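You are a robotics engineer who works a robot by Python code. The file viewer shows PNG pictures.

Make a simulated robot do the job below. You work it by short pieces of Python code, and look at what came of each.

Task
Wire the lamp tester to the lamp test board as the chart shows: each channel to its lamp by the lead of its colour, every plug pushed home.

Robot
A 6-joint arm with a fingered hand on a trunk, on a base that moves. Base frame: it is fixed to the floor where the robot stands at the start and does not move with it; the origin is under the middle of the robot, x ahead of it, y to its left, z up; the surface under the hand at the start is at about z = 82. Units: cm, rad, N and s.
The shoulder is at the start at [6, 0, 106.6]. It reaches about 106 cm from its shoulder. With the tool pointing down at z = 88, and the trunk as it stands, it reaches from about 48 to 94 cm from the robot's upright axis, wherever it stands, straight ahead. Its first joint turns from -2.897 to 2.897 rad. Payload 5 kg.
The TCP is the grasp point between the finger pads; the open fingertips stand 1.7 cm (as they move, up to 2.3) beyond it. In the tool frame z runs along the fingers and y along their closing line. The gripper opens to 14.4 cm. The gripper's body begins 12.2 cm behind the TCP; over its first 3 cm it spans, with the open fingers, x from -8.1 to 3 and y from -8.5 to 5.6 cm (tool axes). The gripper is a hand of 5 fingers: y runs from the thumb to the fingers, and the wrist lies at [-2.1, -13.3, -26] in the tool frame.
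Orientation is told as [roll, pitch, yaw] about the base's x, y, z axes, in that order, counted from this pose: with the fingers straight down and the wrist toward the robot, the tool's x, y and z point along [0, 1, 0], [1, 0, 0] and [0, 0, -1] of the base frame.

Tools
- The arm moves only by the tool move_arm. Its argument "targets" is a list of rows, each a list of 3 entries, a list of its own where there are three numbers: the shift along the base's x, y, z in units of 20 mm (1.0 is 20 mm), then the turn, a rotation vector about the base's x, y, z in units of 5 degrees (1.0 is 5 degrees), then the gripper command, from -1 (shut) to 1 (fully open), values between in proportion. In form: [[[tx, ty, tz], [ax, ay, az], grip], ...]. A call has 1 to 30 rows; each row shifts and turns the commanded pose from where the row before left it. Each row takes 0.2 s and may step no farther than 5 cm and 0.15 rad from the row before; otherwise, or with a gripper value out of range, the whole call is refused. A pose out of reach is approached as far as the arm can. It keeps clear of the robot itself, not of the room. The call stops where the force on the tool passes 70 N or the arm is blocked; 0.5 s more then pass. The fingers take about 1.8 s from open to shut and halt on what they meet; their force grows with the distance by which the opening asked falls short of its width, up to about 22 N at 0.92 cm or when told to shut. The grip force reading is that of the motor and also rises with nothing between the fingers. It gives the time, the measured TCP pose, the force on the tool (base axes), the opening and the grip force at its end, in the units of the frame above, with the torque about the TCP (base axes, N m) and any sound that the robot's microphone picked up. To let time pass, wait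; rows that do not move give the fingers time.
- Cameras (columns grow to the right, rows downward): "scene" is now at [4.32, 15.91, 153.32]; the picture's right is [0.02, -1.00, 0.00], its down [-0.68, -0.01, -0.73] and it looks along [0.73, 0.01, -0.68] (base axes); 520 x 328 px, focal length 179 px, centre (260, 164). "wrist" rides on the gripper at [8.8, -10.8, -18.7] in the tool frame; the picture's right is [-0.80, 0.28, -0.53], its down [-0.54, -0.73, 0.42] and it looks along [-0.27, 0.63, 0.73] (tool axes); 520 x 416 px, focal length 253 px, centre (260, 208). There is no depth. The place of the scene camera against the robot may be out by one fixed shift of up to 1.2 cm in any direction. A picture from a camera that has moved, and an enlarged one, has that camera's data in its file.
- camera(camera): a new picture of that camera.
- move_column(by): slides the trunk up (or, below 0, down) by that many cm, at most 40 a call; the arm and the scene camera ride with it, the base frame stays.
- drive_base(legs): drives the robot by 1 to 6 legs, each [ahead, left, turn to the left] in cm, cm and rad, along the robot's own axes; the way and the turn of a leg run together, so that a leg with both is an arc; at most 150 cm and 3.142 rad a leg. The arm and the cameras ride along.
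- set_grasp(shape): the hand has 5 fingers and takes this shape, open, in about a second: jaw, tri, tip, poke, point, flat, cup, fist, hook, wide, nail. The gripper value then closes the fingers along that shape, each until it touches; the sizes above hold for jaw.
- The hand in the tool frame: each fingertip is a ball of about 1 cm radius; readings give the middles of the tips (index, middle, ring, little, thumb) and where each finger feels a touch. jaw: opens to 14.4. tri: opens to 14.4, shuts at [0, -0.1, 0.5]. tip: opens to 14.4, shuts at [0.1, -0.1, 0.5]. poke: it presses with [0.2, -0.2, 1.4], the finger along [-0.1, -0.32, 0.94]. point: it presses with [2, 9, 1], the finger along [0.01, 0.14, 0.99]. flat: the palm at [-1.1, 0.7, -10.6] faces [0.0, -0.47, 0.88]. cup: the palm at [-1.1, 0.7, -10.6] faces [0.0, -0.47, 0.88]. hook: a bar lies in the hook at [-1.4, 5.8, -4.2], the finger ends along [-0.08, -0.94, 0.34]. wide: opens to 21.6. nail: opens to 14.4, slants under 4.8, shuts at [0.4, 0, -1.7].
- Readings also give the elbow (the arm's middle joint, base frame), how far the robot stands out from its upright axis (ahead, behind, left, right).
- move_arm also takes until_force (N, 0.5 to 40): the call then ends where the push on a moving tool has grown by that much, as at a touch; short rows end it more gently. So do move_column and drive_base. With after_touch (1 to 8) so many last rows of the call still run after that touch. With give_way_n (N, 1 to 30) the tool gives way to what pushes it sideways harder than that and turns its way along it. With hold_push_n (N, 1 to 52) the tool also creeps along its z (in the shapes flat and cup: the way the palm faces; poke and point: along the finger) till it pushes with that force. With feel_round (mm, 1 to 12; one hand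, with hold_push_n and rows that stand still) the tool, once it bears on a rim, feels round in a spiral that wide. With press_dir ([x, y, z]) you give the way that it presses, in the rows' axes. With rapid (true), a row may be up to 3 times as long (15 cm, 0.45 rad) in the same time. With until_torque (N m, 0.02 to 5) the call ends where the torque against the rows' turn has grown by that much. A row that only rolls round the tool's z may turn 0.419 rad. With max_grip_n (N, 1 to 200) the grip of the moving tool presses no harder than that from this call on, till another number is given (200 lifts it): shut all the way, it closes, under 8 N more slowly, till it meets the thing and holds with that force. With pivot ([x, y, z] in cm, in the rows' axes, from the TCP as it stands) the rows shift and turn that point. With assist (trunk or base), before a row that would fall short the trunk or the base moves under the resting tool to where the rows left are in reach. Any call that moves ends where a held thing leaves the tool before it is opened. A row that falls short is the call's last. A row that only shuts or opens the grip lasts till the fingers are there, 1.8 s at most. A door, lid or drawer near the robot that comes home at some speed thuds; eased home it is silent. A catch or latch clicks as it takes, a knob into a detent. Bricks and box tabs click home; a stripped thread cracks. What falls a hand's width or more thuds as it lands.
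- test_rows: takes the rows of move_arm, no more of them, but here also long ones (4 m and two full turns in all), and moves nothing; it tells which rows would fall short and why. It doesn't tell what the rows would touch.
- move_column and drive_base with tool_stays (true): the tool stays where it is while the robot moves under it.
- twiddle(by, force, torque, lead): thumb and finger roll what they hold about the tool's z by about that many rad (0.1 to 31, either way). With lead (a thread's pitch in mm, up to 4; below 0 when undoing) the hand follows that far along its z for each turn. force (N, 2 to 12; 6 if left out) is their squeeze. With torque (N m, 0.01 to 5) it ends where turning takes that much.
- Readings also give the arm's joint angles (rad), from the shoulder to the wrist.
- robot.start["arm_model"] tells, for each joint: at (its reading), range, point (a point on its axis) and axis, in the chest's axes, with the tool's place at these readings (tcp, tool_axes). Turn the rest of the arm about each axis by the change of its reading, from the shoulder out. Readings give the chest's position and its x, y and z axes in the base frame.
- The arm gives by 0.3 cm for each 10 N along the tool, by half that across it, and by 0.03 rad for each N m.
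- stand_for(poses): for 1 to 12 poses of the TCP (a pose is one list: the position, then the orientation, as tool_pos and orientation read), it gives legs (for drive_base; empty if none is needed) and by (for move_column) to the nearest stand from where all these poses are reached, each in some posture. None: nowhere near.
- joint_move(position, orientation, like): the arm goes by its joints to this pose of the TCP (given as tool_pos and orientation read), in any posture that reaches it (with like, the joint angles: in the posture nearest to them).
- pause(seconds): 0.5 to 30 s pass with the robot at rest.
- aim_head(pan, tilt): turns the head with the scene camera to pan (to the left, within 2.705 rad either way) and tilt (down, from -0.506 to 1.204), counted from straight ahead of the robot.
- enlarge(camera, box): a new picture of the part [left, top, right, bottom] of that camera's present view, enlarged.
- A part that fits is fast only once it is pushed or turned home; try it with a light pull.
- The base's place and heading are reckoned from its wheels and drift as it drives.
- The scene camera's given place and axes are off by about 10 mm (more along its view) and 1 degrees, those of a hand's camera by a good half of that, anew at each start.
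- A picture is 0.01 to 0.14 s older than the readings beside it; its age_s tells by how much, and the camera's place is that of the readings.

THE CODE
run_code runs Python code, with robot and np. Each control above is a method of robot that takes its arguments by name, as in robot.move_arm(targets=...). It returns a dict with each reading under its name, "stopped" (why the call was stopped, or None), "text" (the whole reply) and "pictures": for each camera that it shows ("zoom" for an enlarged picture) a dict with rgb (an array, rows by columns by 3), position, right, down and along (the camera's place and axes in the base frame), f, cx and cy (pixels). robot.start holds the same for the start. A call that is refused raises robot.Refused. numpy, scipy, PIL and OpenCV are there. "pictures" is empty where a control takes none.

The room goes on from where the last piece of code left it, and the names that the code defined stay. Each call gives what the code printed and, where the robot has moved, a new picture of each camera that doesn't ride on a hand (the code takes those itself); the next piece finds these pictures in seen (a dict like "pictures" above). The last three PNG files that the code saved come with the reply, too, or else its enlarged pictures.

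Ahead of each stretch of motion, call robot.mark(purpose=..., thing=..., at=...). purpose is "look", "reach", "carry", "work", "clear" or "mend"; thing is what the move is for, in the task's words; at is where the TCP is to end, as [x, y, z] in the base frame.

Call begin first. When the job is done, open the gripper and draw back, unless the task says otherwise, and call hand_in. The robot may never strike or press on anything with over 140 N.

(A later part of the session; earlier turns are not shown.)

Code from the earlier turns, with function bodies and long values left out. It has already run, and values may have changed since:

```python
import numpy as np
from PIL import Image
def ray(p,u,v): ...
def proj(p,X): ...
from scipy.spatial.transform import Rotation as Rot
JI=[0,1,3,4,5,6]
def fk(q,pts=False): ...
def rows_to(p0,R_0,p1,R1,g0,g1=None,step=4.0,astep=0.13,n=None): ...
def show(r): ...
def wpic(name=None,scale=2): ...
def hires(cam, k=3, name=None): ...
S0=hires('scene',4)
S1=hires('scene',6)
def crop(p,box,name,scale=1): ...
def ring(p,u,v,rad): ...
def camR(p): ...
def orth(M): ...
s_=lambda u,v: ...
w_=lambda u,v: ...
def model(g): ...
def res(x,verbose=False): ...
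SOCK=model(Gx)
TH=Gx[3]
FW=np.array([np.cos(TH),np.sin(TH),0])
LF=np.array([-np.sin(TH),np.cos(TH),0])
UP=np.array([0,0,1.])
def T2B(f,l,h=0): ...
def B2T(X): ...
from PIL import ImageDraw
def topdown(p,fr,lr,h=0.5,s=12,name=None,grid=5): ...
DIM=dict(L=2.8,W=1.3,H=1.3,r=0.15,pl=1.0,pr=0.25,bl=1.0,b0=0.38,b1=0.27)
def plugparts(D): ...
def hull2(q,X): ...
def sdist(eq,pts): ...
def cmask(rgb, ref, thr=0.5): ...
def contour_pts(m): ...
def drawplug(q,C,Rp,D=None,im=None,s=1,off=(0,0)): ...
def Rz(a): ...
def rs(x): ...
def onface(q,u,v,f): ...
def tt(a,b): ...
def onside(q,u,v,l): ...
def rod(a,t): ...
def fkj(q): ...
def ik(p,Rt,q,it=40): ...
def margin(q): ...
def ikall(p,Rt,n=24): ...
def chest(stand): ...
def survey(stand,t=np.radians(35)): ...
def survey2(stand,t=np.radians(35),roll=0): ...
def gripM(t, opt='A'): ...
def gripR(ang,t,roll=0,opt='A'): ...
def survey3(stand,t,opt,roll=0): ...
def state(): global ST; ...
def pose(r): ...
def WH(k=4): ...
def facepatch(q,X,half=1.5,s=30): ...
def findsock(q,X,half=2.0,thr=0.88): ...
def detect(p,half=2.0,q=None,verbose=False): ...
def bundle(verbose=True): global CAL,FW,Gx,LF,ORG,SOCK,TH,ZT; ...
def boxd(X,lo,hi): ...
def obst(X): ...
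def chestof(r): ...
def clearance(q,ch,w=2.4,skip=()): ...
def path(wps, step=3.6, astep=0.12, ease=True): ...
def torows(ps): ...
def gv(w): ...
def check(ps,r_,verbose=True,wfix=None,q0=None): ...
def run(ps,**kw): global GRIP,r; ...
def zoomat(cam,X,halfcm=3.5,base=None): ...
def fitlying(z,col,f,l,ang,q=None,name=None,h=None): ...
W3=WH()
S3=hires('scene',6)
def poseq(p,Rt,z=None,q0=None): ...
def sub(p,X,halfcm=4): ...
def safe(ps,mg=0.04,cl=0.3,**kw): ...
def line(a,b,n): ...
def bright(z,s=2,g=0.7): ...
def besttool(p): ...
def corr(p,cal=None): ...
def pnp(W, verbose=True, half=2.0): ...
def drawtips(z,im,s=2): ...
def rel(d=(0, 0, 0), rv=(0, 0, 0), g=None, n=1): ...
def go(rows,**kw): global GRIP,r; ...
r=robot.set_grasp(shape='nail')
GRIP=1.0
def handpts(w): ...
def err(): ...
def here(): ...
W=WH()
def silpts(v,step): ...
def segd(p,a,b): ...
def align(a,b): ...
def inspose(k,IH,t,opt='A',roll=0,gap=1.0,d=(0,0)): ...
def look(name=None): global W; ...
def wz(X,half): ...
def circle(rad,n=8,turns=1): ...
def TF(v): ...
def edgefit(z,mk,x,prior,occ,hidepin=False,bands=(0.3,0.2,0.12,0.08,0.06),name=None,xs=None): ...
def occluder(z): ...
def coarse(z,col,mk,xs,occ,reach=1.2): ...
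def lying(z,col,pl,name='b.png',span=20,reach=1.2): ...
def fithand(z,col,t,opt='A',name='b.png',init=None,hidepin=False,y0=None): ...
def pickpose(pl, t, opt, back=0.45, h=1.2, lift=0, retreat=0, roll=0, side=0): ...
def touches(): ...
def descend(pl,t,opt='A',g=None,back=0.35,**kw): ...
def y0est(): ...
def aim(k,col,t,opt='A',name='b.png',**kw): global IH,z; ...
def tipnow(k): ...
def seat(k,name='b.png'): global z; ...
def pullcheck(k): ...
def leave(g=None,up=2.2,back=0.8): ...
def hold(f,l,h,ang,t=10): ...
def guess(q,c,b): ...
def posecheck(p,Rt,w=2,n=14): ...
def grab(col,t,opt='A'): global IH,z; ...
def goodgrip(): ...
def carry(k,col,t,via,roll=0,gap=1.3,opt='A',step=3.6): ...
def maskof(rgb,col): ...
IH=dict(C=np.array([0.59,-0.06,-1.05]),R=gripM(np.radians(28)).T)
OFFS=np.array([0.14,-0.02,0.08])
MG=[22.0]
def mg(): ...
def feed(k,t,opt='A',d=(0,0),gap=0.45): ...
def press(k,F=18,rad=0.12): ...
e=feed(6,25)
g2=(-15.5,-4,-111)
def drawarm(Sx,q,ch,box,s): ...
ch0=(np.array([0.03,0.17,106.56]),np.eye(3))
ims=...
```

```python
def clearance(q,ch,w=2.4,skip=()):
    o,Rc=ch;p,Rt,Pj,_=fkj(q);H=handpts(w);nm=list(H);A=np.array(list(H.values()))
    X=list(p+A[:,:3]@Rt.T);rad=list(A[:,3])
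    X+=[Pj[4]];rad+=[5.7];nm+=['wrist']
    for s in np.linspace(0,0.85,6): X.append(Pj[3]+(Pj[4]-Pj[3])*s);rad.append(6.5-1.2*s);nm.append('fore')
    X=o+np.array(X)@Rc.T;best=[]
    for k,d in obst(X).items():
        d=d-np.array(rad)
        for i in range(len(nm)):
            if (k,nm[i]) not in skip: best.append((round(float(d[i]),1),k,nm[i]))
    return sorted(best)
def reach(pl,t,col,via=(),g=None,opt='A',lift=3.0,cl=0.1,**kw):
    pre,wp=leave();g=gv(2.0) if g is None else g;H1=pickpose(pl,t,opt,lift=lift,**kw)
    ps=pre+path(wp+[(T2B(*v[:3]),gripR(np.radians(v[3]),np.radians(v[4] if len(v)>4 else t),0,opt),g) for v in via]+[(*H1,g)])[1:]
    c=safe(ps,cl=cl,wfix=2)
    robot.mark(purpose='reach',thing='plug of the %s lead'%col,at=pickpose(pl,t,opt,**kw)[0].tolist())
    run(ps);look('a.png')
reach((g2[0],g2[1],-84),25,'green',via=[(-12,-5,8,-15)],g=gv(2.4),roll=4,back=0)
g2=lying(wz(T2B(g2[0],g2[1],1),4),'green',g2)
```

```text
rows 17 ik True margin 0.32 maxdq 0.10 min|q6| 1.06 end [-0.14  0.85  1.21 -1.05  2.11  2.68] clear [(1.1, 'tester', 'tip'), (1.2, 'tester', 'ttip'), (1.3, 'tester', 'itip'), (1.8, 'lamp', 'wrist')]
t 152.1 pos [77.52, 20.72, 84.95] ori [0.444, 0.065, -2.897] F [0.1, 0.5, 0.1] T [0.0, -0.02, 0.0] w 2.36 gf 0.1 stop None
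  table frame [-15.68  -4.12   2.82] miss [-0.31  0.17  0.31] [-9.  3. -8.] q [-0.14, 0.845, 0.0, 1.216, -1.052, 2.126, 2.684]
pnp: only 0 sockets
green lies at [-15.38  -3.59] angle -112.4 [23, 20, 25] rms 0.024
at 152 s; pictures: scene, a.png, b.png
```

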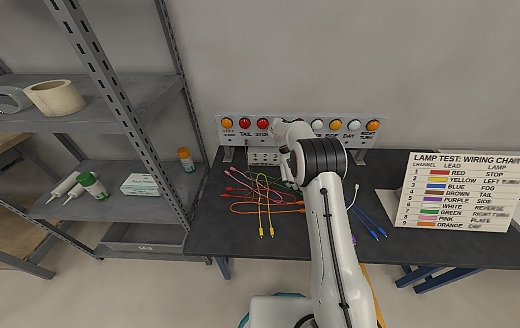

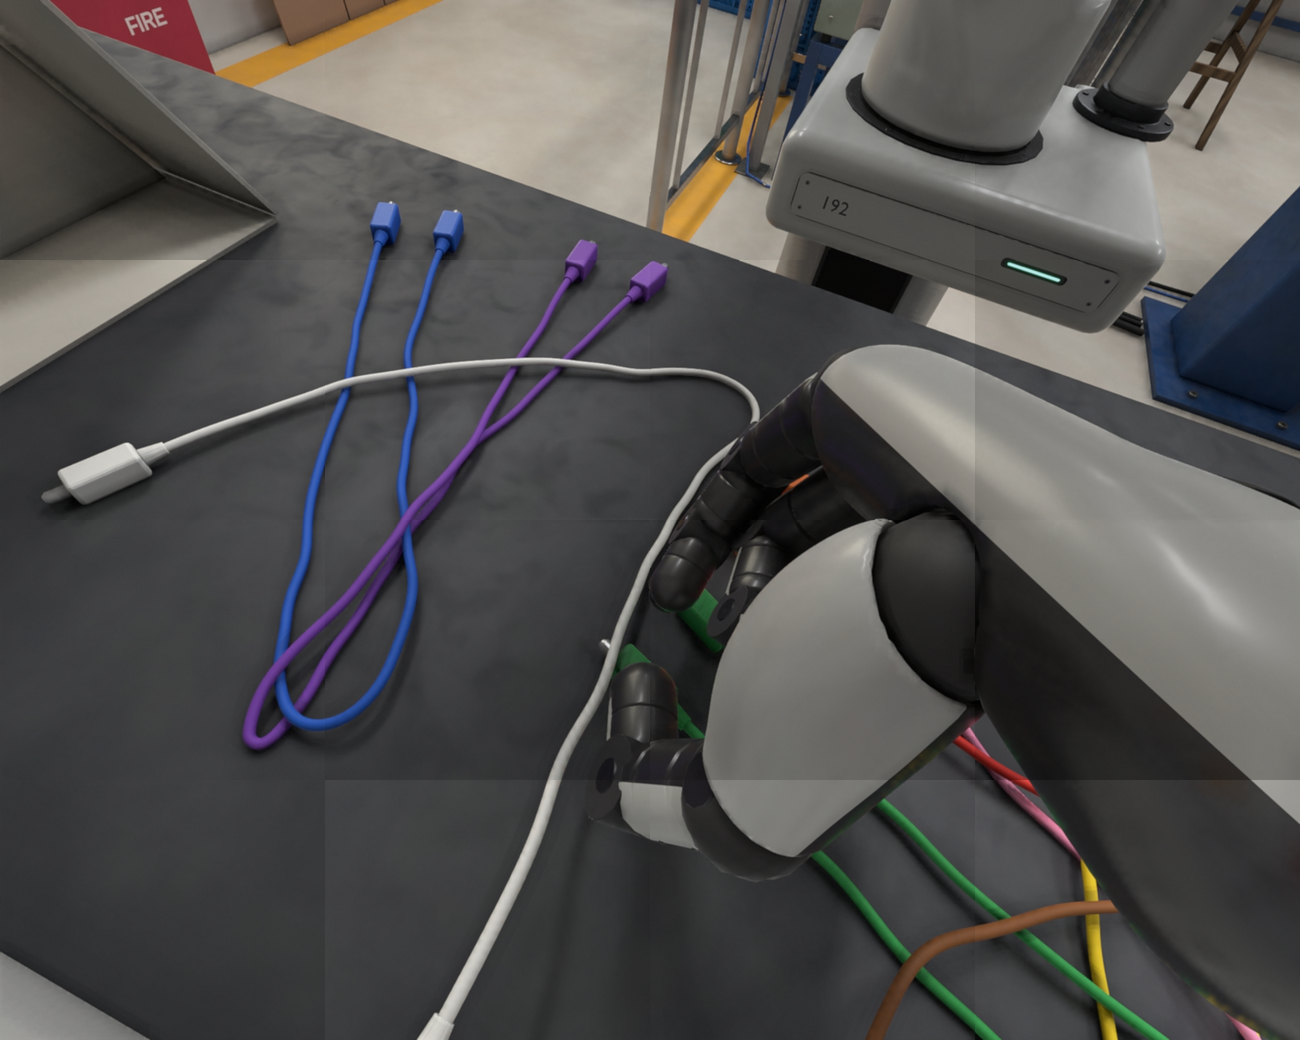

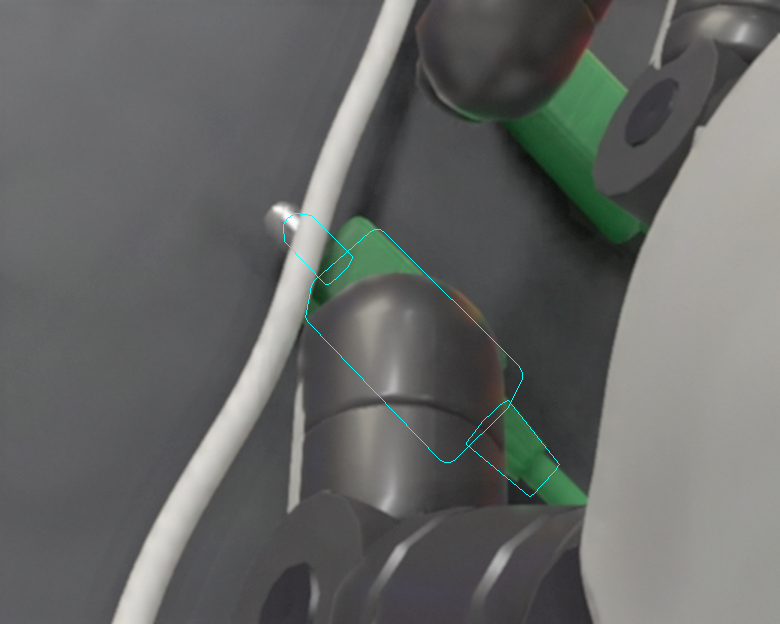

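```python
g2=(-15.52,-3.88,-112)
g=gv(2.4);A1=(*pickpose((g2[0],g2[1],-84),25,'A',roll=4,back=0.1,lift=0.65),g)
ps=line(here(),A1,6);safe(ps,wfix=2.4);run(ps,until_force=3);print(touches())
go(rel(g=-1,n=4),max_grip_n=5);print(touches())
z=zoomat('wrist',pose(r)[0],4);im=bright(z,1.5);im.save('b.png')
```

```text
rows 6 ik True margin 0.27 maxdq 0.01 min|q6| 2.06 end [-0.14  0.88  1.22 -1.01  2.06  2.73] clear [(1.5, 'lamp', 'wrist'), (2.1, 'table', 'idip'), (2.2, 'table', 'rpip'), (2.5, 'table', 'lpip')]
t 154.0 pos [77.73, 20.49, 82.47] ori [0.434, 0.061, -2.887] F [0.9, 0.3, 1.3] T [0.01, 0.02, 0.02] w 2.44 gf 0.0 stop stopped in row 6: the force on the tool changed by as much as was asked; the commanded pose now lies on the row's line, as far along as the tool got
  table frame [-15.5   -4.38   0.34] miss [-0.04 -0.27  0.18] [0. 9. 3.] q [-0.138, 0.876, 0.0, 1.216, -1.021, 2.072, 2.709]
[(0, array([-19.38,  -4.13,   1.05]))]
t 156.0 pos [77.74, 20.49, 82.47] ori [0.434, 0.067, -2.887] F [0.2, -0.2, 0.0] T [0.03, 0.04, 0.04] w 0.43 gf 5.3 stop None
  pinch [-15.59  -4.05   2.03] tips [0.56, 1.13, -1.45] [0.36, -1.69, -1.68] touch [[0.02, 0.44, -0.54], None, None, None, [-0.26, -0.97, -0.67]] ['mean force: [-0.05, -0.03, 0.28]']
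[(0, array([-15.99,  -4.23,   0.81])), (4, array([-14.62,  -3.77,   0.9 ]))]
at 156 s; pictures: scene, b.png
```

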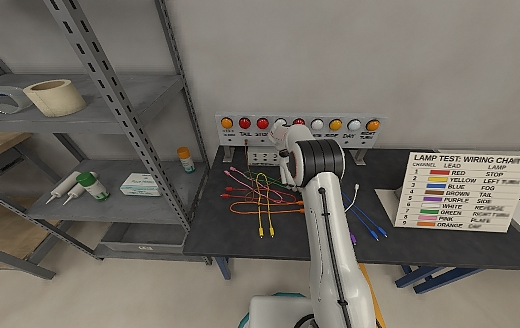

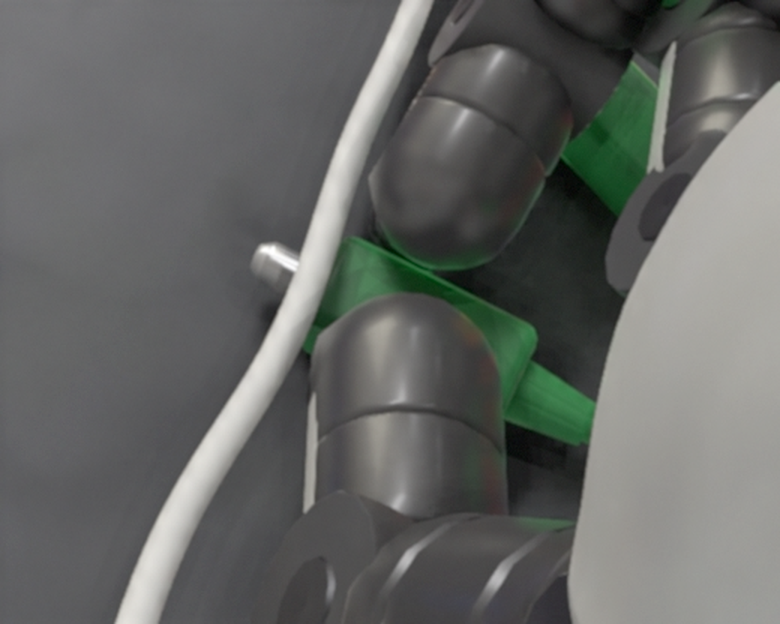

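```python
gp=(-14.2,-1.6,-62)
A1=(*pickpose(gp,25,'A',back=0.1,lift=0.85),-1)
ps=line((*pose(r),-1),A1,5);safe(ps,wfix=1);run(ps+[(A1[0],A1[1],gv(2.0))]*3)
look();g2=lying(wz(T2B(gp[0],gp[1],1),4),'green',(gp[0],gp[1],-72))
```

```text
rows 5 ik True margin 0.28 maxdq 0.03 min|q6| 1.94 end [-0.24  0.83  1.32 -1.12  1.94  2.57] clear [(1.5, 'lamp', 'wrist'), (2.4, 'table', 'idip'), (2.4, 'table', 'rpip'), (2.7, 'table', 'lpip')]
t 159.2 pos [78.82, 23.36, 82.57] ori [0.43, 0.004, -2.507] F [0.8, 0.0, -0.3] T [0.02, -0.02, 0.03] w 2.05 gf 0.1 stop None
  table frame [-14.    -1.7    0.44] miss [0.1  0.15 0.08] [ 7.  1. -2.] q [-0.236, 0.833, 0.0, 1.318, -1.117, 1.941, 2.56]
pnp: only 0 sockets
green lies at [-14.37  -2.93] angle -92.3 [101, 15, 27] rms 0.018
at 160 s; pictures: scene, b.png
```

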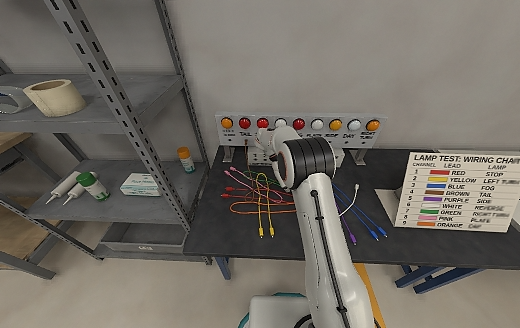

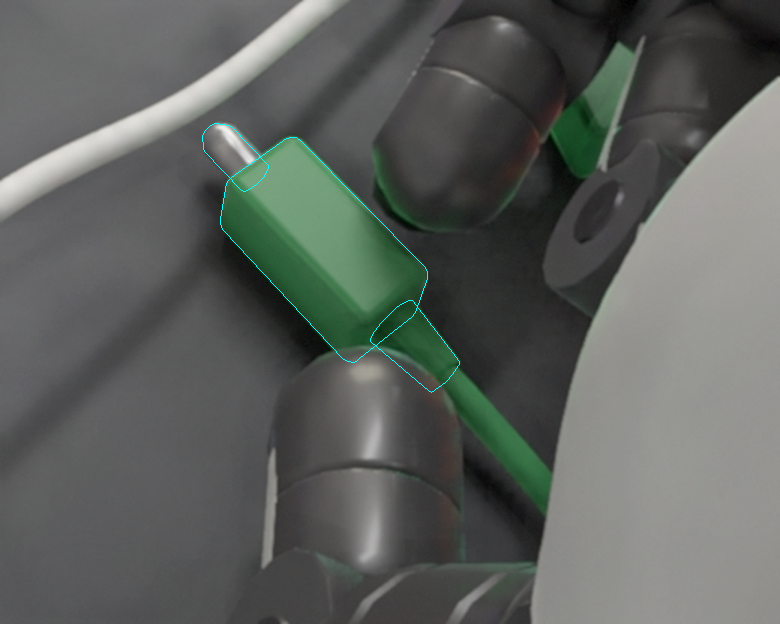

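```python
pl=(g2[0],g2[1],-82);posecheck(*pickpose(pl,25,'A',roll=3))
P,R=pose(r);g=gv(2.05);A1=(*pickpose(pl,25,'A',roll=3,lift=1.7,back=0.35),g)
ps=path([(P,R,g),(P+UP*0.9,R,g),A1]);safe(ps,wfix=2);run(ps)
W=WH(2);g2=lying(wz(T2B(g2[0],g2[1],1),4),'green',g2,'a.png');pl=(g2[0],g2[1],-82)
descend(pl,25,g=g,roll=3,back=0.35)
z=zoomat('wrist',pose(r)[0],3.5);im=bright(z,1.5);im.save('b.png')
```

```text
[-0.17  0.93  1.15 -1.05  2.11  2.68] margin 0.32 [(0.9, 'lamp', 'wrist'), (3.4, 'board', 'wrist'), (3.7, 'table', 'ipip')]
    [-0.17  0.93  1.15 -2.75 -2.11  0.98] margin 0.11 [(1.0, 'lamp', 'wrist'), (3.5, 'board', 'wrist'), (3.7, 'table', 'ipip')]
rows 5 ik True margin 0.35 maxdq 0.06 min|q6| 1.94 end [-0.17  0.91  1.15 -1.07  2.14  2.65] clear [(1.0, 'lamp', 'wrist'), (2.7, 'table', 'idip'), (2.7, 'table', 'rpip'), (2.8, 'table', 'rdip')]
t 161.0 pos [78.64, 21.89, 83.12] ori [0.443, 0.05, -2.852] F [0.3, 0.5, -0.7] T [0.01, 0.0, -0.01] w 2.11 gf 0.0 stop None
  table frame [-14.4   -3.13   0.99] miss [-0.03 -0.22 -0.22] [-7.  0.  2.] q [-0.162, 0.906, 0.0, 1.154, -1.075, 2.14, 2.651]
green lies at [-14.35  -3.04] angle -92.5 [74, 24, 30] rms 0.015
rows 10 ik True margin 0.31 maxdq 0.01 min|q6| 2.09 end [-0.16  0.94  1.15 -1.04  2.09  2.69] clear [(0.8, 'lamp', 'wrist'), (1.0, 'table', 'idip'), (1.1, 'table', 'rpip'), (1.3, 'table', 'lpip')]
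t 162.6 pos [78.69, 22.07, 82.37] ori [0.433, 0.05, -2.851] F [0.5, 0.2, 0.2] T [-0.01, 0.02, 0.01] w 2.11 gf 0.0 stop stopped in row 6: the force on the tool changed by as much as was asked; the commanded pose now lies on the row's line, as far along as the tool got
  table frame [-14.32  -2.96   0.24] miss [-0.02  0.07  1.28] [3. 3. 4.] q [-0.161, 0.92, 0.0, 1.148, -1.063, 2.126, 2.655]
  pinch [-14.41  -2.63   1.94] touches [] [0.42, 2.01, -1.57] [0.31, -2.16, -1.74]
at 163 s; pictures: scene, a.png, b.png
```

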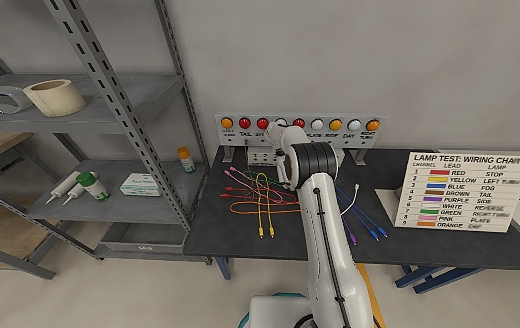

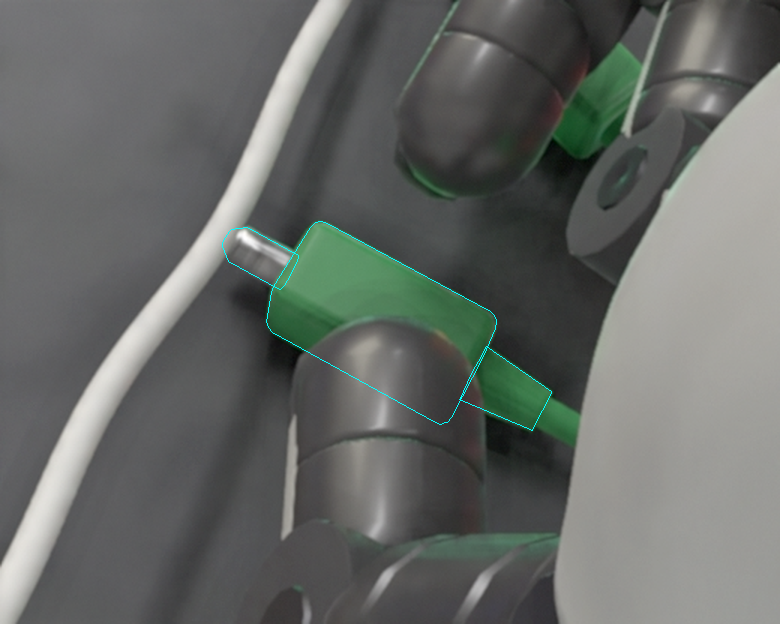

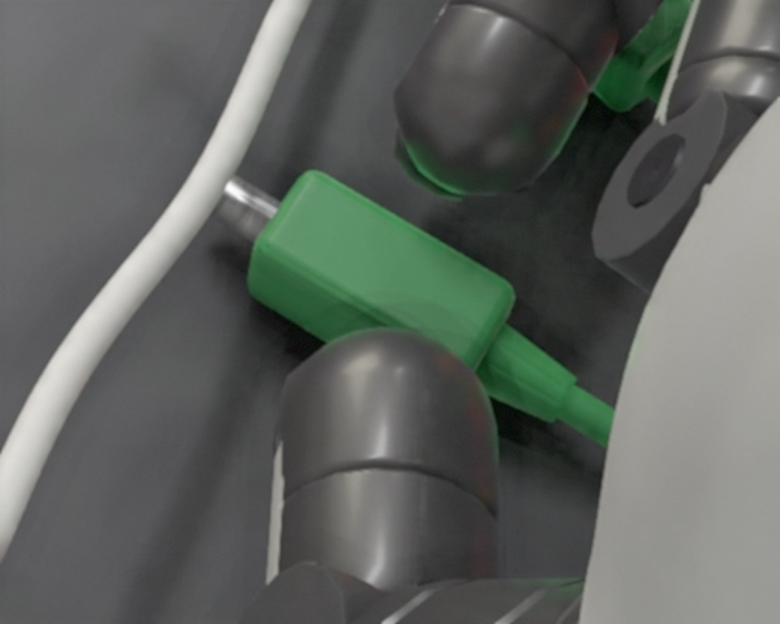

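```python
def locate():
    F=TF(r['mean force']) if 'mean force' in r else TF(r['contact_force']);T=TF(r['wrist_torque'])*100;P=B2T(pose(r)[0])
    print('  F',F,'T(Ncm)',T,'line of action through',P+np.cross(F,T)/(F@F))
go(rel(n=4),hold_push_n=3.5,press_dir=[0,0,-1]);locate();print(touches())
```

```text
t 163.6 pos [78.7, 22.08, 82.35] ori [0.433, 0.048, -2.851] F [0.4, -1.5, 3.8] T [-0.05, 0.18, 0.03] w 2.09 gf 0.0 stop None
  pinch [-14.39  -2.62   1.92] tips [0.41, 2.11, -1.54] [0.31, -2.16, -1.74] touch [[-0.41, 4.55, -1.98], None, None, None, None] ['mean force: [0.29, -0.08, 2.27]']
  F [ 0.28 -0.12  2.27] T(Ncm) [-2.3  18.54  3.  ] line of action through [-22.41  -4.11   1.14]
[(0, array([-19.06,  -2.42,   1.63]))]
at 164 s; pictures: scene
```

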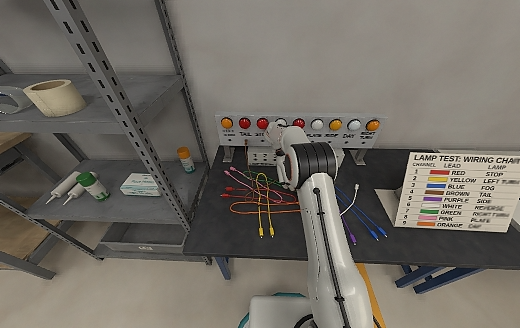

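```python
def fithand(z,col,t,opt='A',name='b.png',init=None,hidepin=False,y0=None):
    P,R=besttool(z);Rn=gripM(np.radians(t),opt).T
    if y0 is None: y0=y0est()
    C0=np.array([0.4,y0,-1.65])+Rn@np.array([0.4,0,-0.8]);mt=lambda x:(C0+x[:3],Rn@Rot.from_rotvec(x[3:]).as_matrix())
    mk=lambda x:(P+R@mt(x)[0],R@mt(x)[1]);occ=occluder(z);cands=[]
    if init is not None: cands.append(np.r_[init['C']-C0,Rot.from_matrix(Rn.T@init['R']).as_rotvec()])
    b=coarse(z,col,mk,[np.array([0,0,0,0,0,a]) for a in np.radians(np.arange(-18,19,6))],occ)
    o,d=ray(corr(z),b[2],b[3]);o=R.T@(o-P);d=R.T@d;cands.append(np.r_[o+d*(y0-o[1])/d[1]-C0,b[1][3:]])
    pr=lambda x:np.array([x[1]/0.006,x[3]/0.03,x[4]/0.012,x[5]/0.016]);out=[]
    for x in cands: out.append(edgefit(z,mk,x,pr,occ,hidepin,xs=[1,1,1,.3,.3,.3]))
    x,n,rms=max(out,key=lambda o:sum(o[1])-2500*o[2])
    if name: im=bright(z,1.5);drawplug(corr(z),*mk(x),im=im,s=1.5);im.save(name)
    C,Rp=mt(x);tip=C+Rp[:,0]*(DIM['L']/2+DIM['pl'])
    print('in hand: centre',C,'tip',tip,'roll,pitch,yaw',np.degrees(x[3:]).round(1),n,'rms %.3f'%rms)
    return dict(C=C,R=Rp,tip=tip,x=x,rms=rms,n=n)
def aim(k,col,t,opt='A',name='b.png',**kw):
    global IH,z
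    P,R=W['true'] if 'true' in W else besttool(W)
    z=wz(P+R@(IH['C']+IH['R'][:,0]*1.0),3.0);IH=fithand(z,col,t,opt,name=name,init=IH,**kw)
    e=B2T(P+R@IH['tip'])-B2T(SOCK[k]);ax=R@IH['R'][:,0]
    print('pin tip from socket (f,l,h)',e,'axis yaw %.1f pitch %.1f'%(np.degrees(ax@LF),np.degrees(ax[2])))
    return e
go(rel((0,-0.1,0),g=GRIP)+rel(g=-1,n=3),max_grip_n=14);print(touches())
z=zoomat('wrist',pose(r)[0],3);IH=fithand(z,'green',25)
```

```text
t 165.6 pos [78.93, 21.9, 82.32] ori [0.434, 0.051, -2.851] F [0.6, -0.1, 2.2] T [-0.02, 0.0, 0.04] w 0.61 gf 6.3 stop None
  pinch [-14.19  -2.83   1.89] tips [0.51, 1.1, -1.53] [0.26, -1.75, -1.77] touch [[-0.03, 0.4, -0.7], None, None, None, [-0.1, -0.91, -0.76]] ['mean force: [0.01, -0.13, 0.52]']
[(0, array([-14.58,  -2.91,   0.79])), (4, array([-13.3 ,  -2.63,   0.89]))]
in hand: centre [ 0.38 -0.25 -0.4 ] tip [ 2.46 -0.    0.61] roll,pitch,yaw [-1.   0.9 -6.1] [63, 20, 31] rms 0.019
at 166 s; pictures: scene, b.png
```

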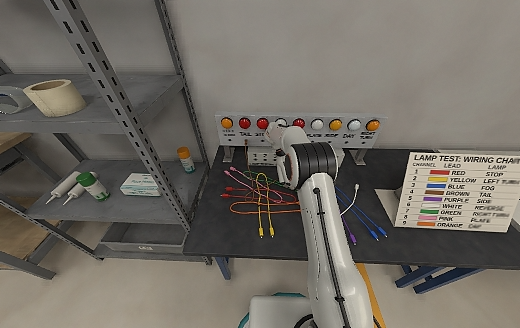

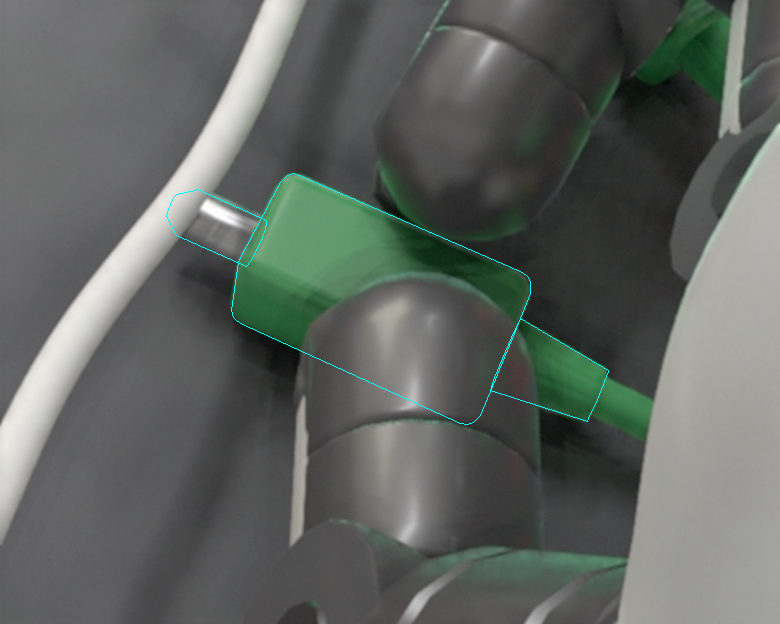

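```python
DONE=[4,'TAIL',6]
_obst=obst
def obst(X):
    o=_obst(X);T=B2T(X).reshape(-1,3);d=[]
    for k in DONE:
        c=B2T(SOCK[k]);d.append(np.minimum(boxd(T,c+[-2.85,-.65,-.65],c+[0,.65,.65]),boxd(T,c+[-4.5,-.35,-.45],c+[0,.35,.35])))
    o['plug']=np.min(d,0);return o
_handpts=handpts
def handpts(w):
    H=_handpts(w);a=w/2+0.1
    H.update(itip=(0.45,a+.9,-1.58,0.88),imid=(0.35,a+2.0,-2.25,0.95),idip=(0.3,a+3.1,-2.9,1.05),ipip=(0.5,a+5.2,-5.6,1.1),ttip=(0.3,-a-1,-1.8,.97),tmid=(0.15,-a-2.4,-2.05,1.05),tip=(0,-a-3.8,-2.3,1.25));return H
TIPSKIP={('table',n) for n in ('itip','ttip','tip','tmid','imid')}
def carry(k,col,t,via,roll=0,gap=1.3,opt='A',step=3.6,first=(0,0,3.5),cl=0.3):
    P,R=pose(r);A=inspose(k,IH,t,opt,roll=roll,gap=gap)
    wp=[(P,R,-1),(P+FW*first[0]+LF*first[1]+UP*first[2],R,-1)]+[(T2B(*v[:3]),gripR(np.radians(v[3]),np.radians(v[4] if len(v)>4 else t),np.radians(v[5] if len(v)>5 else 0),opt),-1) for v in via]+[(A[0]-FW*2.5+UP*1.0,A[1],-1),(*A,-1)]
    ps=path(wp,step=step);c=safe(ps,wfix=0.7,cl=cl)
    o,Rc=chestof(r);qe=ik(Rc.T@(A[0]+FW*(gap+0.95)-o),Rc.T@A[1],c['q'])[0];print('  at home: closed',clearance(qe,(o,Rc),0.7)[:2],'open',clearance(qe,(o,Rc),1.6)[:2],'margin %.2f'%margin(qe))
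    robot.mark(purpose='carry',thing='plug of the %s lead to %s'%(col,'channel %d'%k if isinstance(k,int) else 'the %s lamp'%k),at=(A[0]+FW*(gap+0.9)).tolist())
    run(ps);print('  touch',r['touch'])
    look('a.png');return aim(k,col,t,opt)
for ro in (10,15,20):
    A=inspose(7,IH,25,roll=ro,gap=-0.95);o,Rc=chestof(r)
    for dz in (0,-0.8):
        qe=ik(Rc.T@(A[0]+A[1]@(gripM(np.radians(25)).T@[0,0,dz])-o),Rc.T@A[1],np.array([-0.1,.5,0,1.8,-1.3,.9,2.5]))[0];print(ro,dz,qe[JI].round(2),clearance(qe,(o,Rc),1.5)[:3])
e=carry(7,'green',25,[(-15.5,-1.5,5.5,-65),(-14,-7,10,-25,25,8)],roll=17,first=(-0.3,1.3,0.9),cl=0.2)
```

```text
10 0 [ 0.05  0.52  1.73 -1.02  0.67  2.09] [(0.5, 'plug', 'tip'), (0.7, 'tester', 'itip'), (0.9, 'tester', 'imid')]
10 -0.8 [ 0.05  0.53  1.73 -1.04  0.66  2.12] [(-0.3, 'plug', 'tip'), (0.7, 'tester', 'itip'), (0.8, 'plug', 'tmid')]
15 0 [ 0.09  0.51  1.72 -0.84  0.62  1.97] [(0.7, 'tester', 'itip'), (0.9, 'plug', 'tip'), (0.9, 'tester', 'imid')]
15 -0.8 [ 0.09  0.52  1.72 -0.86  0.61  2.  ] [(0.1, 'plug', 'tip'), (0.7, 'tester', 'itip'), (0.9, 'tester', 'imid')]
20 0 [ 0.13  0.51  1.71 -0.65  0.59  1.82] [(0.7, 'tester', 'itip'), (0.9, 'tester', 'imid'), (1.0, 'tester', 'idip')]
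20 -0.8 [ 0.12  0.52  1.71 -0.66  0.57  1.84] [(0.5, 'plug', 'tip'), (0.7, 'tester', 'itip'), (0.9, 'tester', 'imid')]
rows 16 ik True margin 0.35 maxdq 0.16 min|q6| 0.57 end [ 0.11  0.46  1.8  -0.79  0.57  1.95] clear [(0.6, 'lamp', 'wrist'), (1.6, 'plug', 'tip'), (1.7, 'table', 'idip'), (2.3, 'plug', 'tmid')]
  at home: closed [(0.8, 'tester', 'itip'), (1.0, 'tester', 'imid')] open [(0.7, 'tester', 'itip'), (0.9, 'tester', 'imid')] margin 0.85
t 169.3 pos [90.07, 16.22, 85.94] ori [0.477, 0.301, -1.316] F [0.3, 0.2, 0.4] T [0.01, -0.04, 0.0] w 0.47 gf 5.5 stop None
  table frame [ -3.93 -10.42   3.81] miss [-0.17  0.06  0.11] [ 5.  8. -1.] q [0.115, 0.454, 0.0, 1.792, -0.764, 0.583, 1.918]
  touch [[0.03, 0.46, -0.68], None, None, None, [-0.13, -0.81, -0.73]]
pnp 6 sockets; shift [ 0.11 -0.16 -0.01] rot [ 0.3  0.6 -1.1] rms 1.05 sd [0.01 0.01 0.01]
in hand: centre [ 0.35 -0.17 -0.11] tip [2.45 0.1  0.85] roll,pitch,yaw [-0.3 -0.4 -6.6] [74, 18, 33] rms 0.016
pin tip from socket (f,l,h) [-1.21 -0.09 -0.16] axis yaw -1.0 pitch 0.6
at 175 s; pictures: scene, a.png, b.png
```

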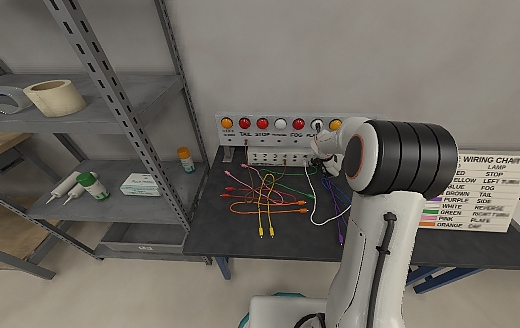

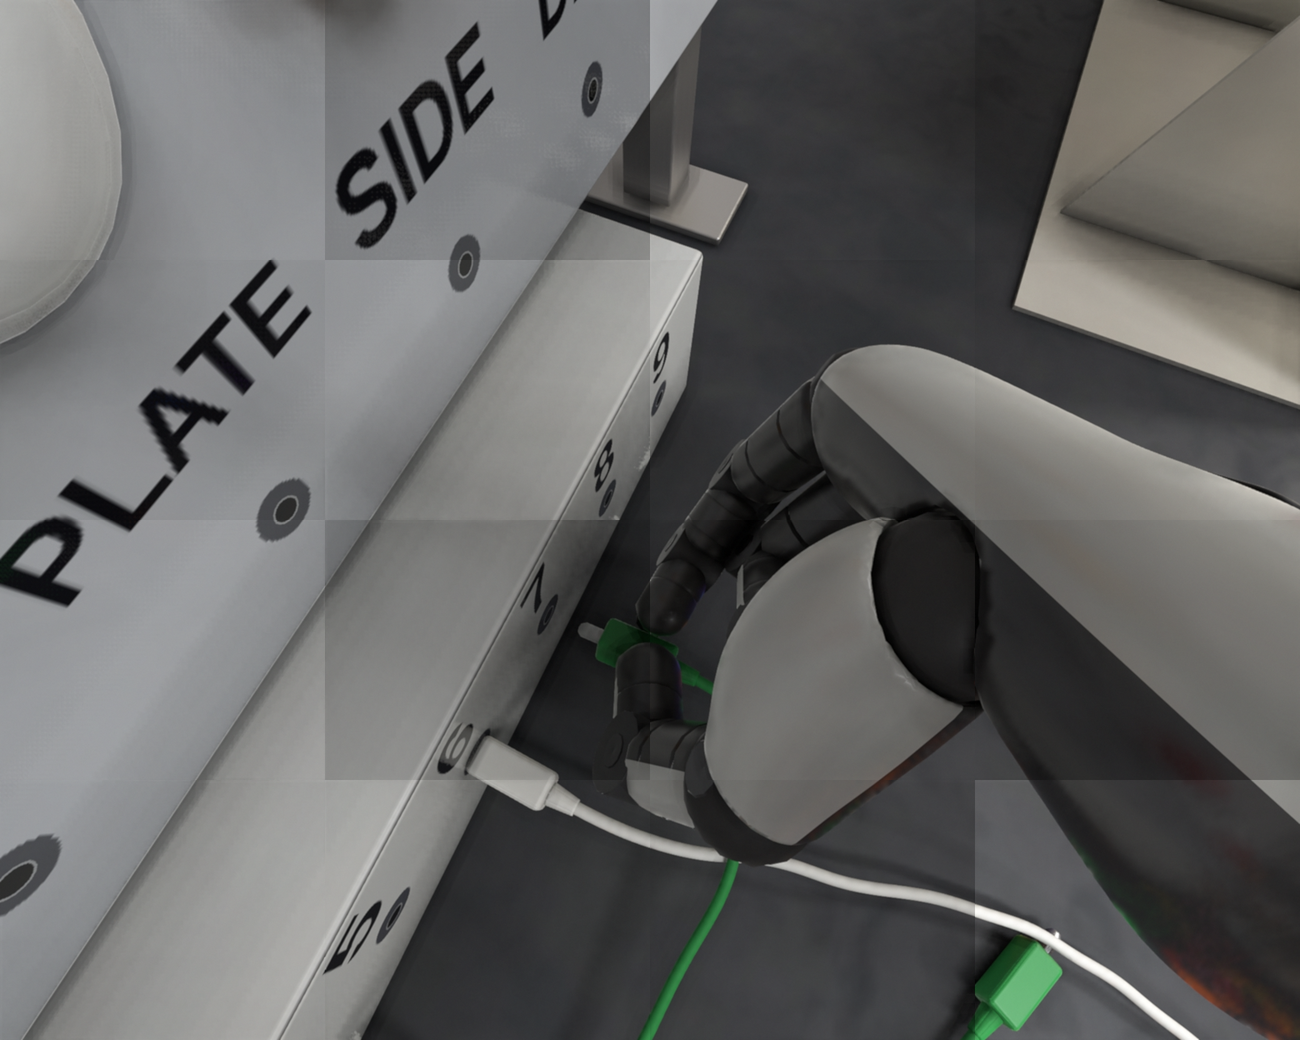

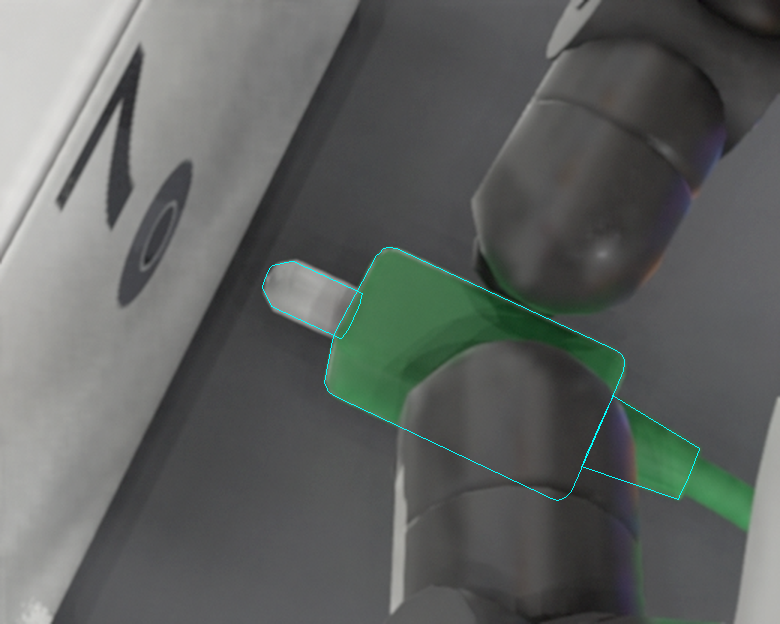

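```python
MG[0]=22
def mg(v=22):
    MG[0]=v-1 if abs(MG[0]-v)<0.5 else v;return MG[0]
def feed(k,t,opt='A',d=(0,0),gap=0.45,grip=22):
    robot.mark(purpose='work',thing='plug into %s'%('channel %d'%k if isinstance(k,int) else 'the %s socket'%k),at=(SOCK[k]+FW*0.9-pose(r)[1]@IH['tip']).tolist())
    if 'true' in W: P,R=W['true']
    else: P,R=besttool(W);P=P+FW*OFFS[0]+LF*OFFS[1]+UP*OFFS[2]
    Rg=align(R@IH['R'][:,0],FW)@R;Pg=SOCK[k]-FW*gap+LF*d[0]+UP*d[1]-Rg@IH['tip']
    n=max(2,int(np.ceil(np.linalg.norm(Pg-P)/0.5)))
    go(torows(line((P,R,-1),(Pg,Rg,-1),n))+rel((gap+0.6,0,0),n=8),until_force=3.5,max_grip_n=mg(grip))
    e=tipnow(k)+OFFS;print('  tip at',e,'F',TF(r['contact_force']));return e
OFFS=np.array([0.08,-0.03,0.04])
e=feed(7,25,d=(0,-0.03),grip=16);seat(7,'b.png')
```

```text
t 177.2 pos [91.69, 16.39, 86.03] ori [0.467, 0.3, -1.306] F [1.0, 0.3, -0.4] T [0.0, 0.03, 0.04] w 0.39 gf 12.7 stop stopped in row 10: the force on the tool changed by as much as was asked; the commanded pose now lies on the row's line, as far along as the tool got
  pinch [ -2.64 -10.98   5.52] tips [0.54, 1.1, -1.56] [0.13, -1.75, -1.68] touch [[-0.18, 0.44, -0.72], None, None, None, [-0.22, -0.94, -0.61]] []
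  tip at [ 0.36 -0.01 -0.04] F [ 1.03  0.15 -0.4 ]
at 177 s; pictures: scene, b.png
```

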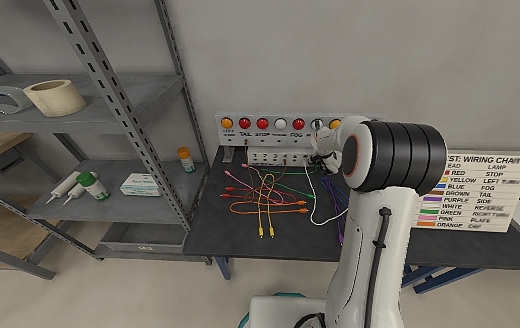

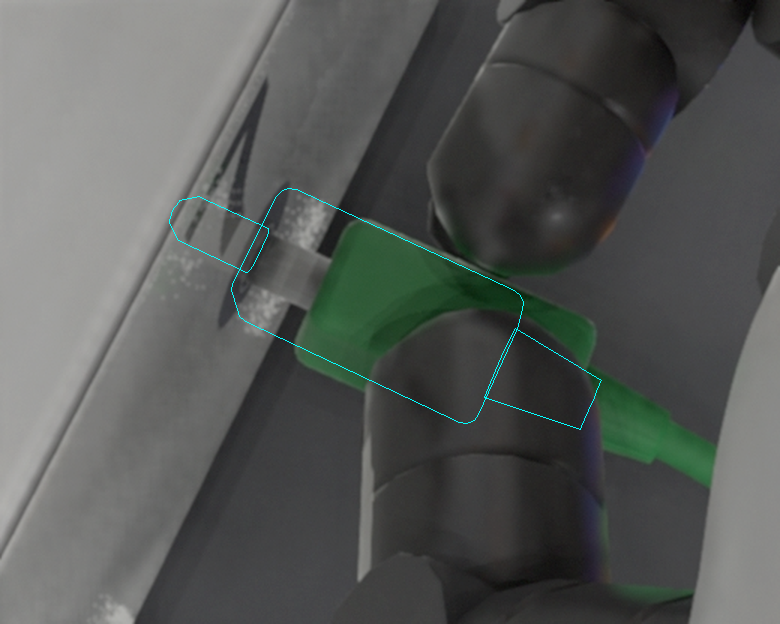

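```python
def helix(fw,rad,n=8):
    pts=[np.zeros(2)]+[rad*np.array([np.cos(a),np.sin(a)]) for a in np.arange(n+1)*2*np.pi/n]+[np.zeros(2)]
    return sum([rel((fw/(n+2),*(b-a))) for a,b in zip(pts[:-1],pts[1:])],[])
go(helix(0.75,0.08),max_grip_n=mg(18));print(TF(r['contact_force']),tipnow(7)+OFFS)
def gapfit(k,col,name='b.png'):
    # how far the plug's body stands from the socket
    global z
    look();z=wz(SOCK[k]-FW*1.8,3.0);P,R=besttool(z);up=R@gripM(np.radians(25)).T@[0,0,1];ro=np.arctan2(-(up@LF),up[2])
    def mk(x):
        Rp=Rz(TH)@Rot.from_rotvec([0,x[2],x[3]]).as_matrix()@rod([1,0,0],ro+x[1]);return SOCK[k]+LF*x[4]+UP*x[5]-Rp[:,0]*(x[0]+DIM['L']/2),Rp
    occ=occluder(z);pr=lambda x:np.array([x[1]/0.05,x[2]/0.015,x[3]/0.02,x[4]/0.02,x[5]/0.02])
    out=[edgefit(z,mk,np.array([g0,0,0,0,0,0.]),pr,occ,True,bands=(0.2,0.12,0.08,0.06),xs=[1,.3,.3,.3,1,1]) for g0 in (0.1,0.4,0.7)]
    x,n,rms=max(out,key=lambda o:sum(o[1])-2500*o[2]);im=bright(z,1.5);drawplug(corr(z),*mk(x),im=im,s=1.5);im.save(name)
    print('  gap %.2f'%x[0],'roll,pitch,yaw',np.degrees(x[1:4]).round(1),n,'rms %.3f'%rms);return x,mk(x)
gx,(Cp,Rp)=gapfit(7,'green')
```

```text
t 179.5 pos [92.26, 16.45, 85.97] ori [0.465, 0.3, -1.307] F [-3.4, -2.7, 0.6] T [0.04, 0.0, -0.03] w 0.33 gf 17.5 stop None
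  pinch [ -2.07 -11.01   5.46] tips [0.58, 1.12, -1.44] [0.19, -1.63, -1.7] touch [[-0.07, 0.5, -0.72], None, None, None, [-0.31, -0.84, -0.73]] []
[-3.76 -2.17  0.6 ] [ 0.93 -0.04 -0.11]
pnp 5 sockets; shift [ 0.05 -0.12  0.09] rot [1.3 1.2 0.9] rms 1.05 sd [0.01 0.01 0.01]
  gap 0.63 roll,pitch,yaw [-2.1 -0.5  2.6] [55, 28, 0] rms 0.015
at 180 s; pictures: scene, b.png
```

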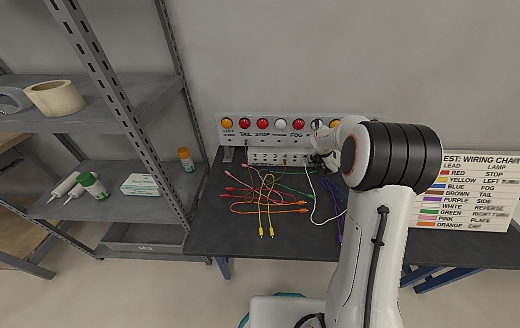

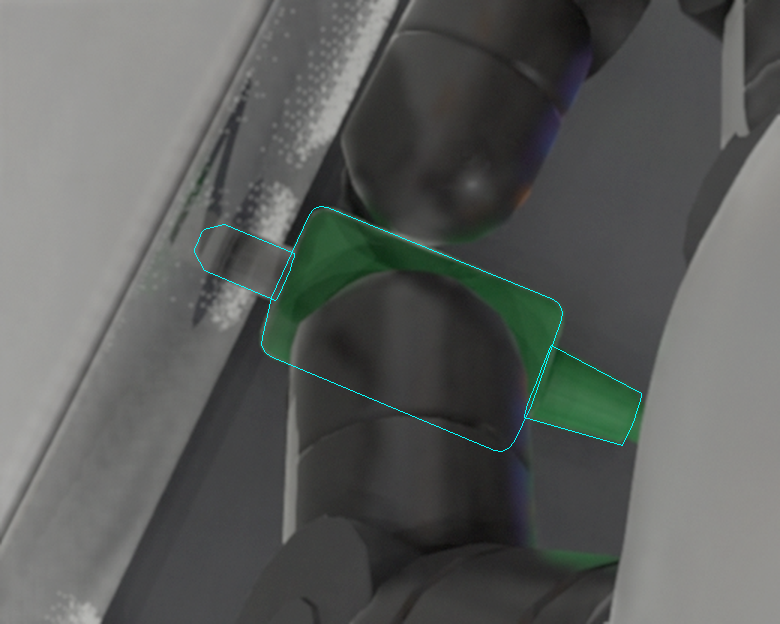

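```python
go(rel((0,-0.04,0))+helix(0.45,0.08),max_grip_n=mg(22));print(TF(r['contact_force']))
gx,(Cp,Rp)=gapfit(7,'green','a.png')
```

```text
t 182.0 pos [92.28, 16.29, 86.0] ori [0.467, 0.3, -1.312] F [-13.8, -4.0, 1.5] T [0.0, -0.1, -0.18] w 0.35 gf 22.1 stop None
  pinch [ -2.08 -11.17   5.49] tips [0.89, 1.06, -1.65] [0.34, -1.47, -1.69] touch [[0.83, 0.37, -0.6], None, None, None, [0.37, -0.8, -0.66]] []
[-14.24  -1.93   1.5 ]
pnp 3 sockets; shift [ 0.07 -0.12  0.02] rot [ 0.2  0.2 -1.5] rms 0.27 sd [0.02 0.01 0.03]
  gap 0.43 roll,pitch,yaw [ 1.1 -0.5 -0.5] [27, 6, 0] rms 0.026
at 182 s; pictures: scene, a.png
```

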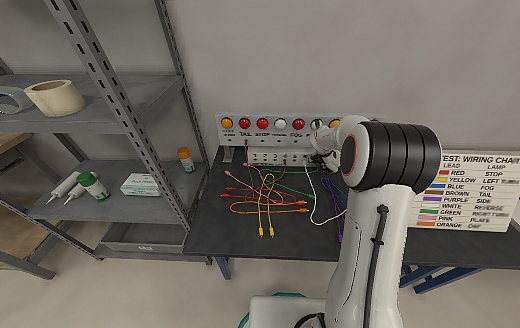

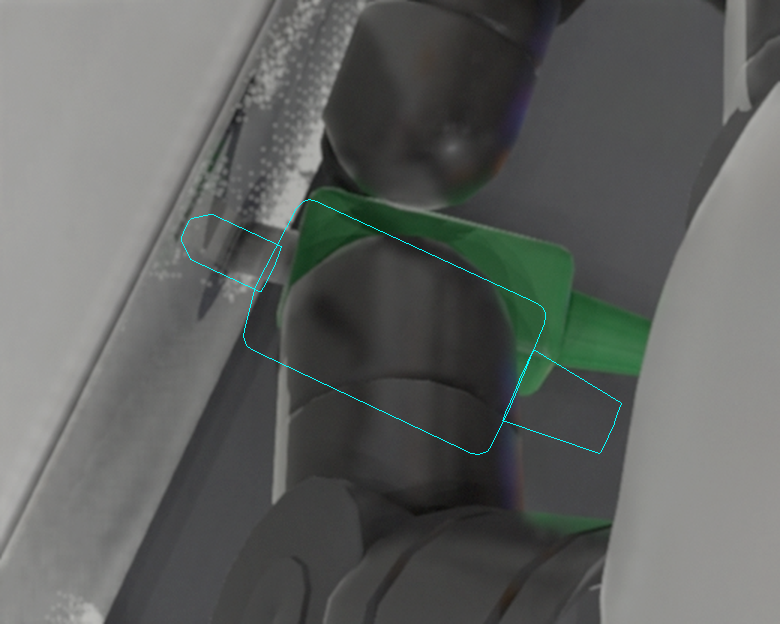

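```python
robot.mark(purpose='mend',thing='plug of the green lead in channel 7',at=inspose(7,IH,25,roll=17,gap=-0.9)[0].tolist())
P,R=W['true'];Rg=gripR(0,np.radians(25),np.radians(19))
def padpose(k,gap,Rg,back=0.4,up=0.45):
    u=Rg@gripM(np.radians(25)).T@[0,0,1]
    return SOCK[k]-FW*(gap+DIM['L']/2+back)+u*up-Rg@np.array([0.42,-0.1,-1.68])
Pg=padpose(7,0.62,Rg);print(TF(Pg-P))
g=gv(1.7)
go(rel((-0.3,0.03,0),n=2)+rel(g=g,n=3))
z=zoomat('wrist',SOCK[7]-FW*1.8,3.0);bright(z,1.5).save('a.png')
```

```text
[-0.5   0.69 -0.78]
t 184.3 pos [92.6, 16.51, 85.9] ori [0.468, 0.3, -1.306] F [-0.6, 0.2, 0.0] T [-0.01, -0.01, 0.04] w 1.82 gf 0.0 stop None
  pinch [ -1.73 -11.     5.39] tips [0.25, 2.04, -1.52] [0.29, -2.05, -1.65] touch None ['mean force: [0.03, 0.15, 0.15]']
at 184 s; pictures: scene, a.png
```

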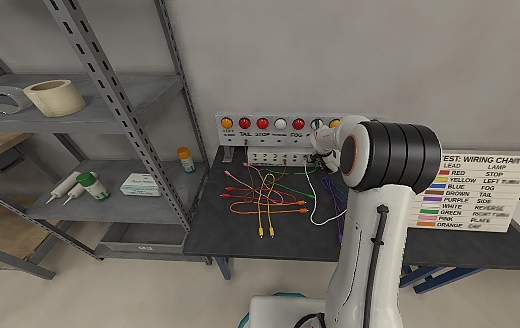

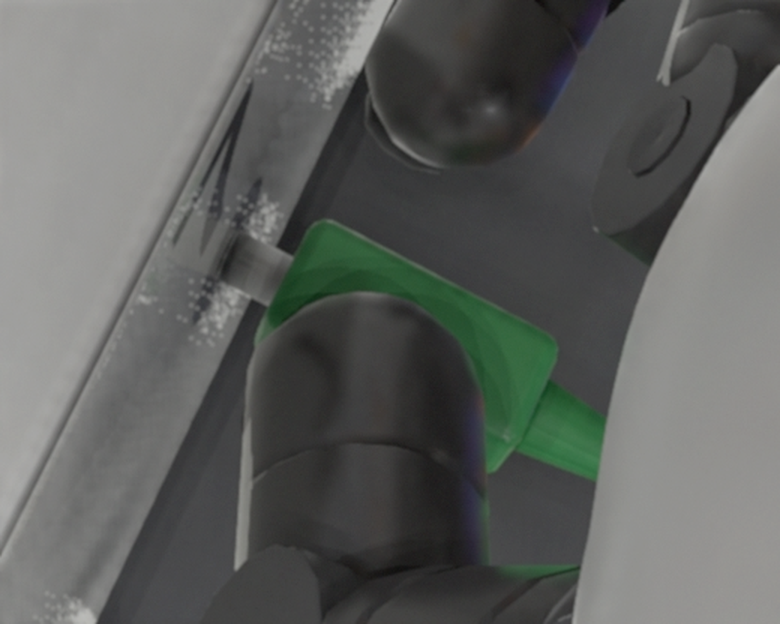

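```python
gx,(Cp,Rp)=gapfit(7,'green','a.png')
P,R=W['true'];Pg=padpose(7,gx[0],Rg,up=0.4)
ps=line((P,R,g),(Pg,Rg,g),4);safe(ps,cl=0.0,wfix=1.7);go(torows(ps),until_force=4)
go(rel(g=-1,n=3),max_grip_n=mg(22))
z=zoomat('wrist',pose(r)[0],3);IH=fithand(z,'green',25,hidepin=True)
```

```text
pnp 4 sockets; shift [ 0.04 -0.17  0.03] rot [-1.9  1.7  0.4] rms 0.40 sd [0.02 0.01 0.02]
  gap 0.65 roll,pitch,yaw [-1.4  0.  -2.8] [68, 27, 0] rms 0.013
rows 4 ik True margin 0.88 maxdq 0.02 min|q6| 0.63 end [ 0.09  0.53  1.67 -0.74  0.72  1.92] clear [(0.4, 'plug', 'tip'), (0.6, 'tester', 'itip'), (0.7, 'tester', 'imid'), (0.8, 'tester', 'idip')]
t 185.5 pos [91.69, 17.01, 85.0] ori [0.439, 0.33, -1.42] F [0.3, 0.1, 0.4] T [-0.01, 0.02, -0.01] w 1.79 gf 0.0 stop None
  pinch [ -2.56 -10.38   4.49] tips [0.25, 2.04, -1.52] [0.29, -2.05, -1.65] touch None []
t 187.2 pos [91.74, 16.98, 85.04] ori [0.439, 0.33, -1.42] F [1.2, 0.6, 0.3] T [0.02, 0.02, -0.08] w 0.79 gf 21.5 stop None
  pinch [ -2.51 -10.42   4.53] tips [0.44, 1.26, -1.55] [0.26, -1.58, -1.89] touch [[0.38, 0.62, -1.44], None, None, None, [0.21, -0.69, -1.69]] ['mean force: [0.2, -0.23, 0.06]']
in hand: centre [ 0.62 -0.06 -1.28] tip [ 2.73 -0.04 -0.31] roll,pitch,yaw [ 1.2 -0.3 -0.5] [45, 29, 0] rms 0.009
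at 187 s; pictures: scene, a.png, b.png
```

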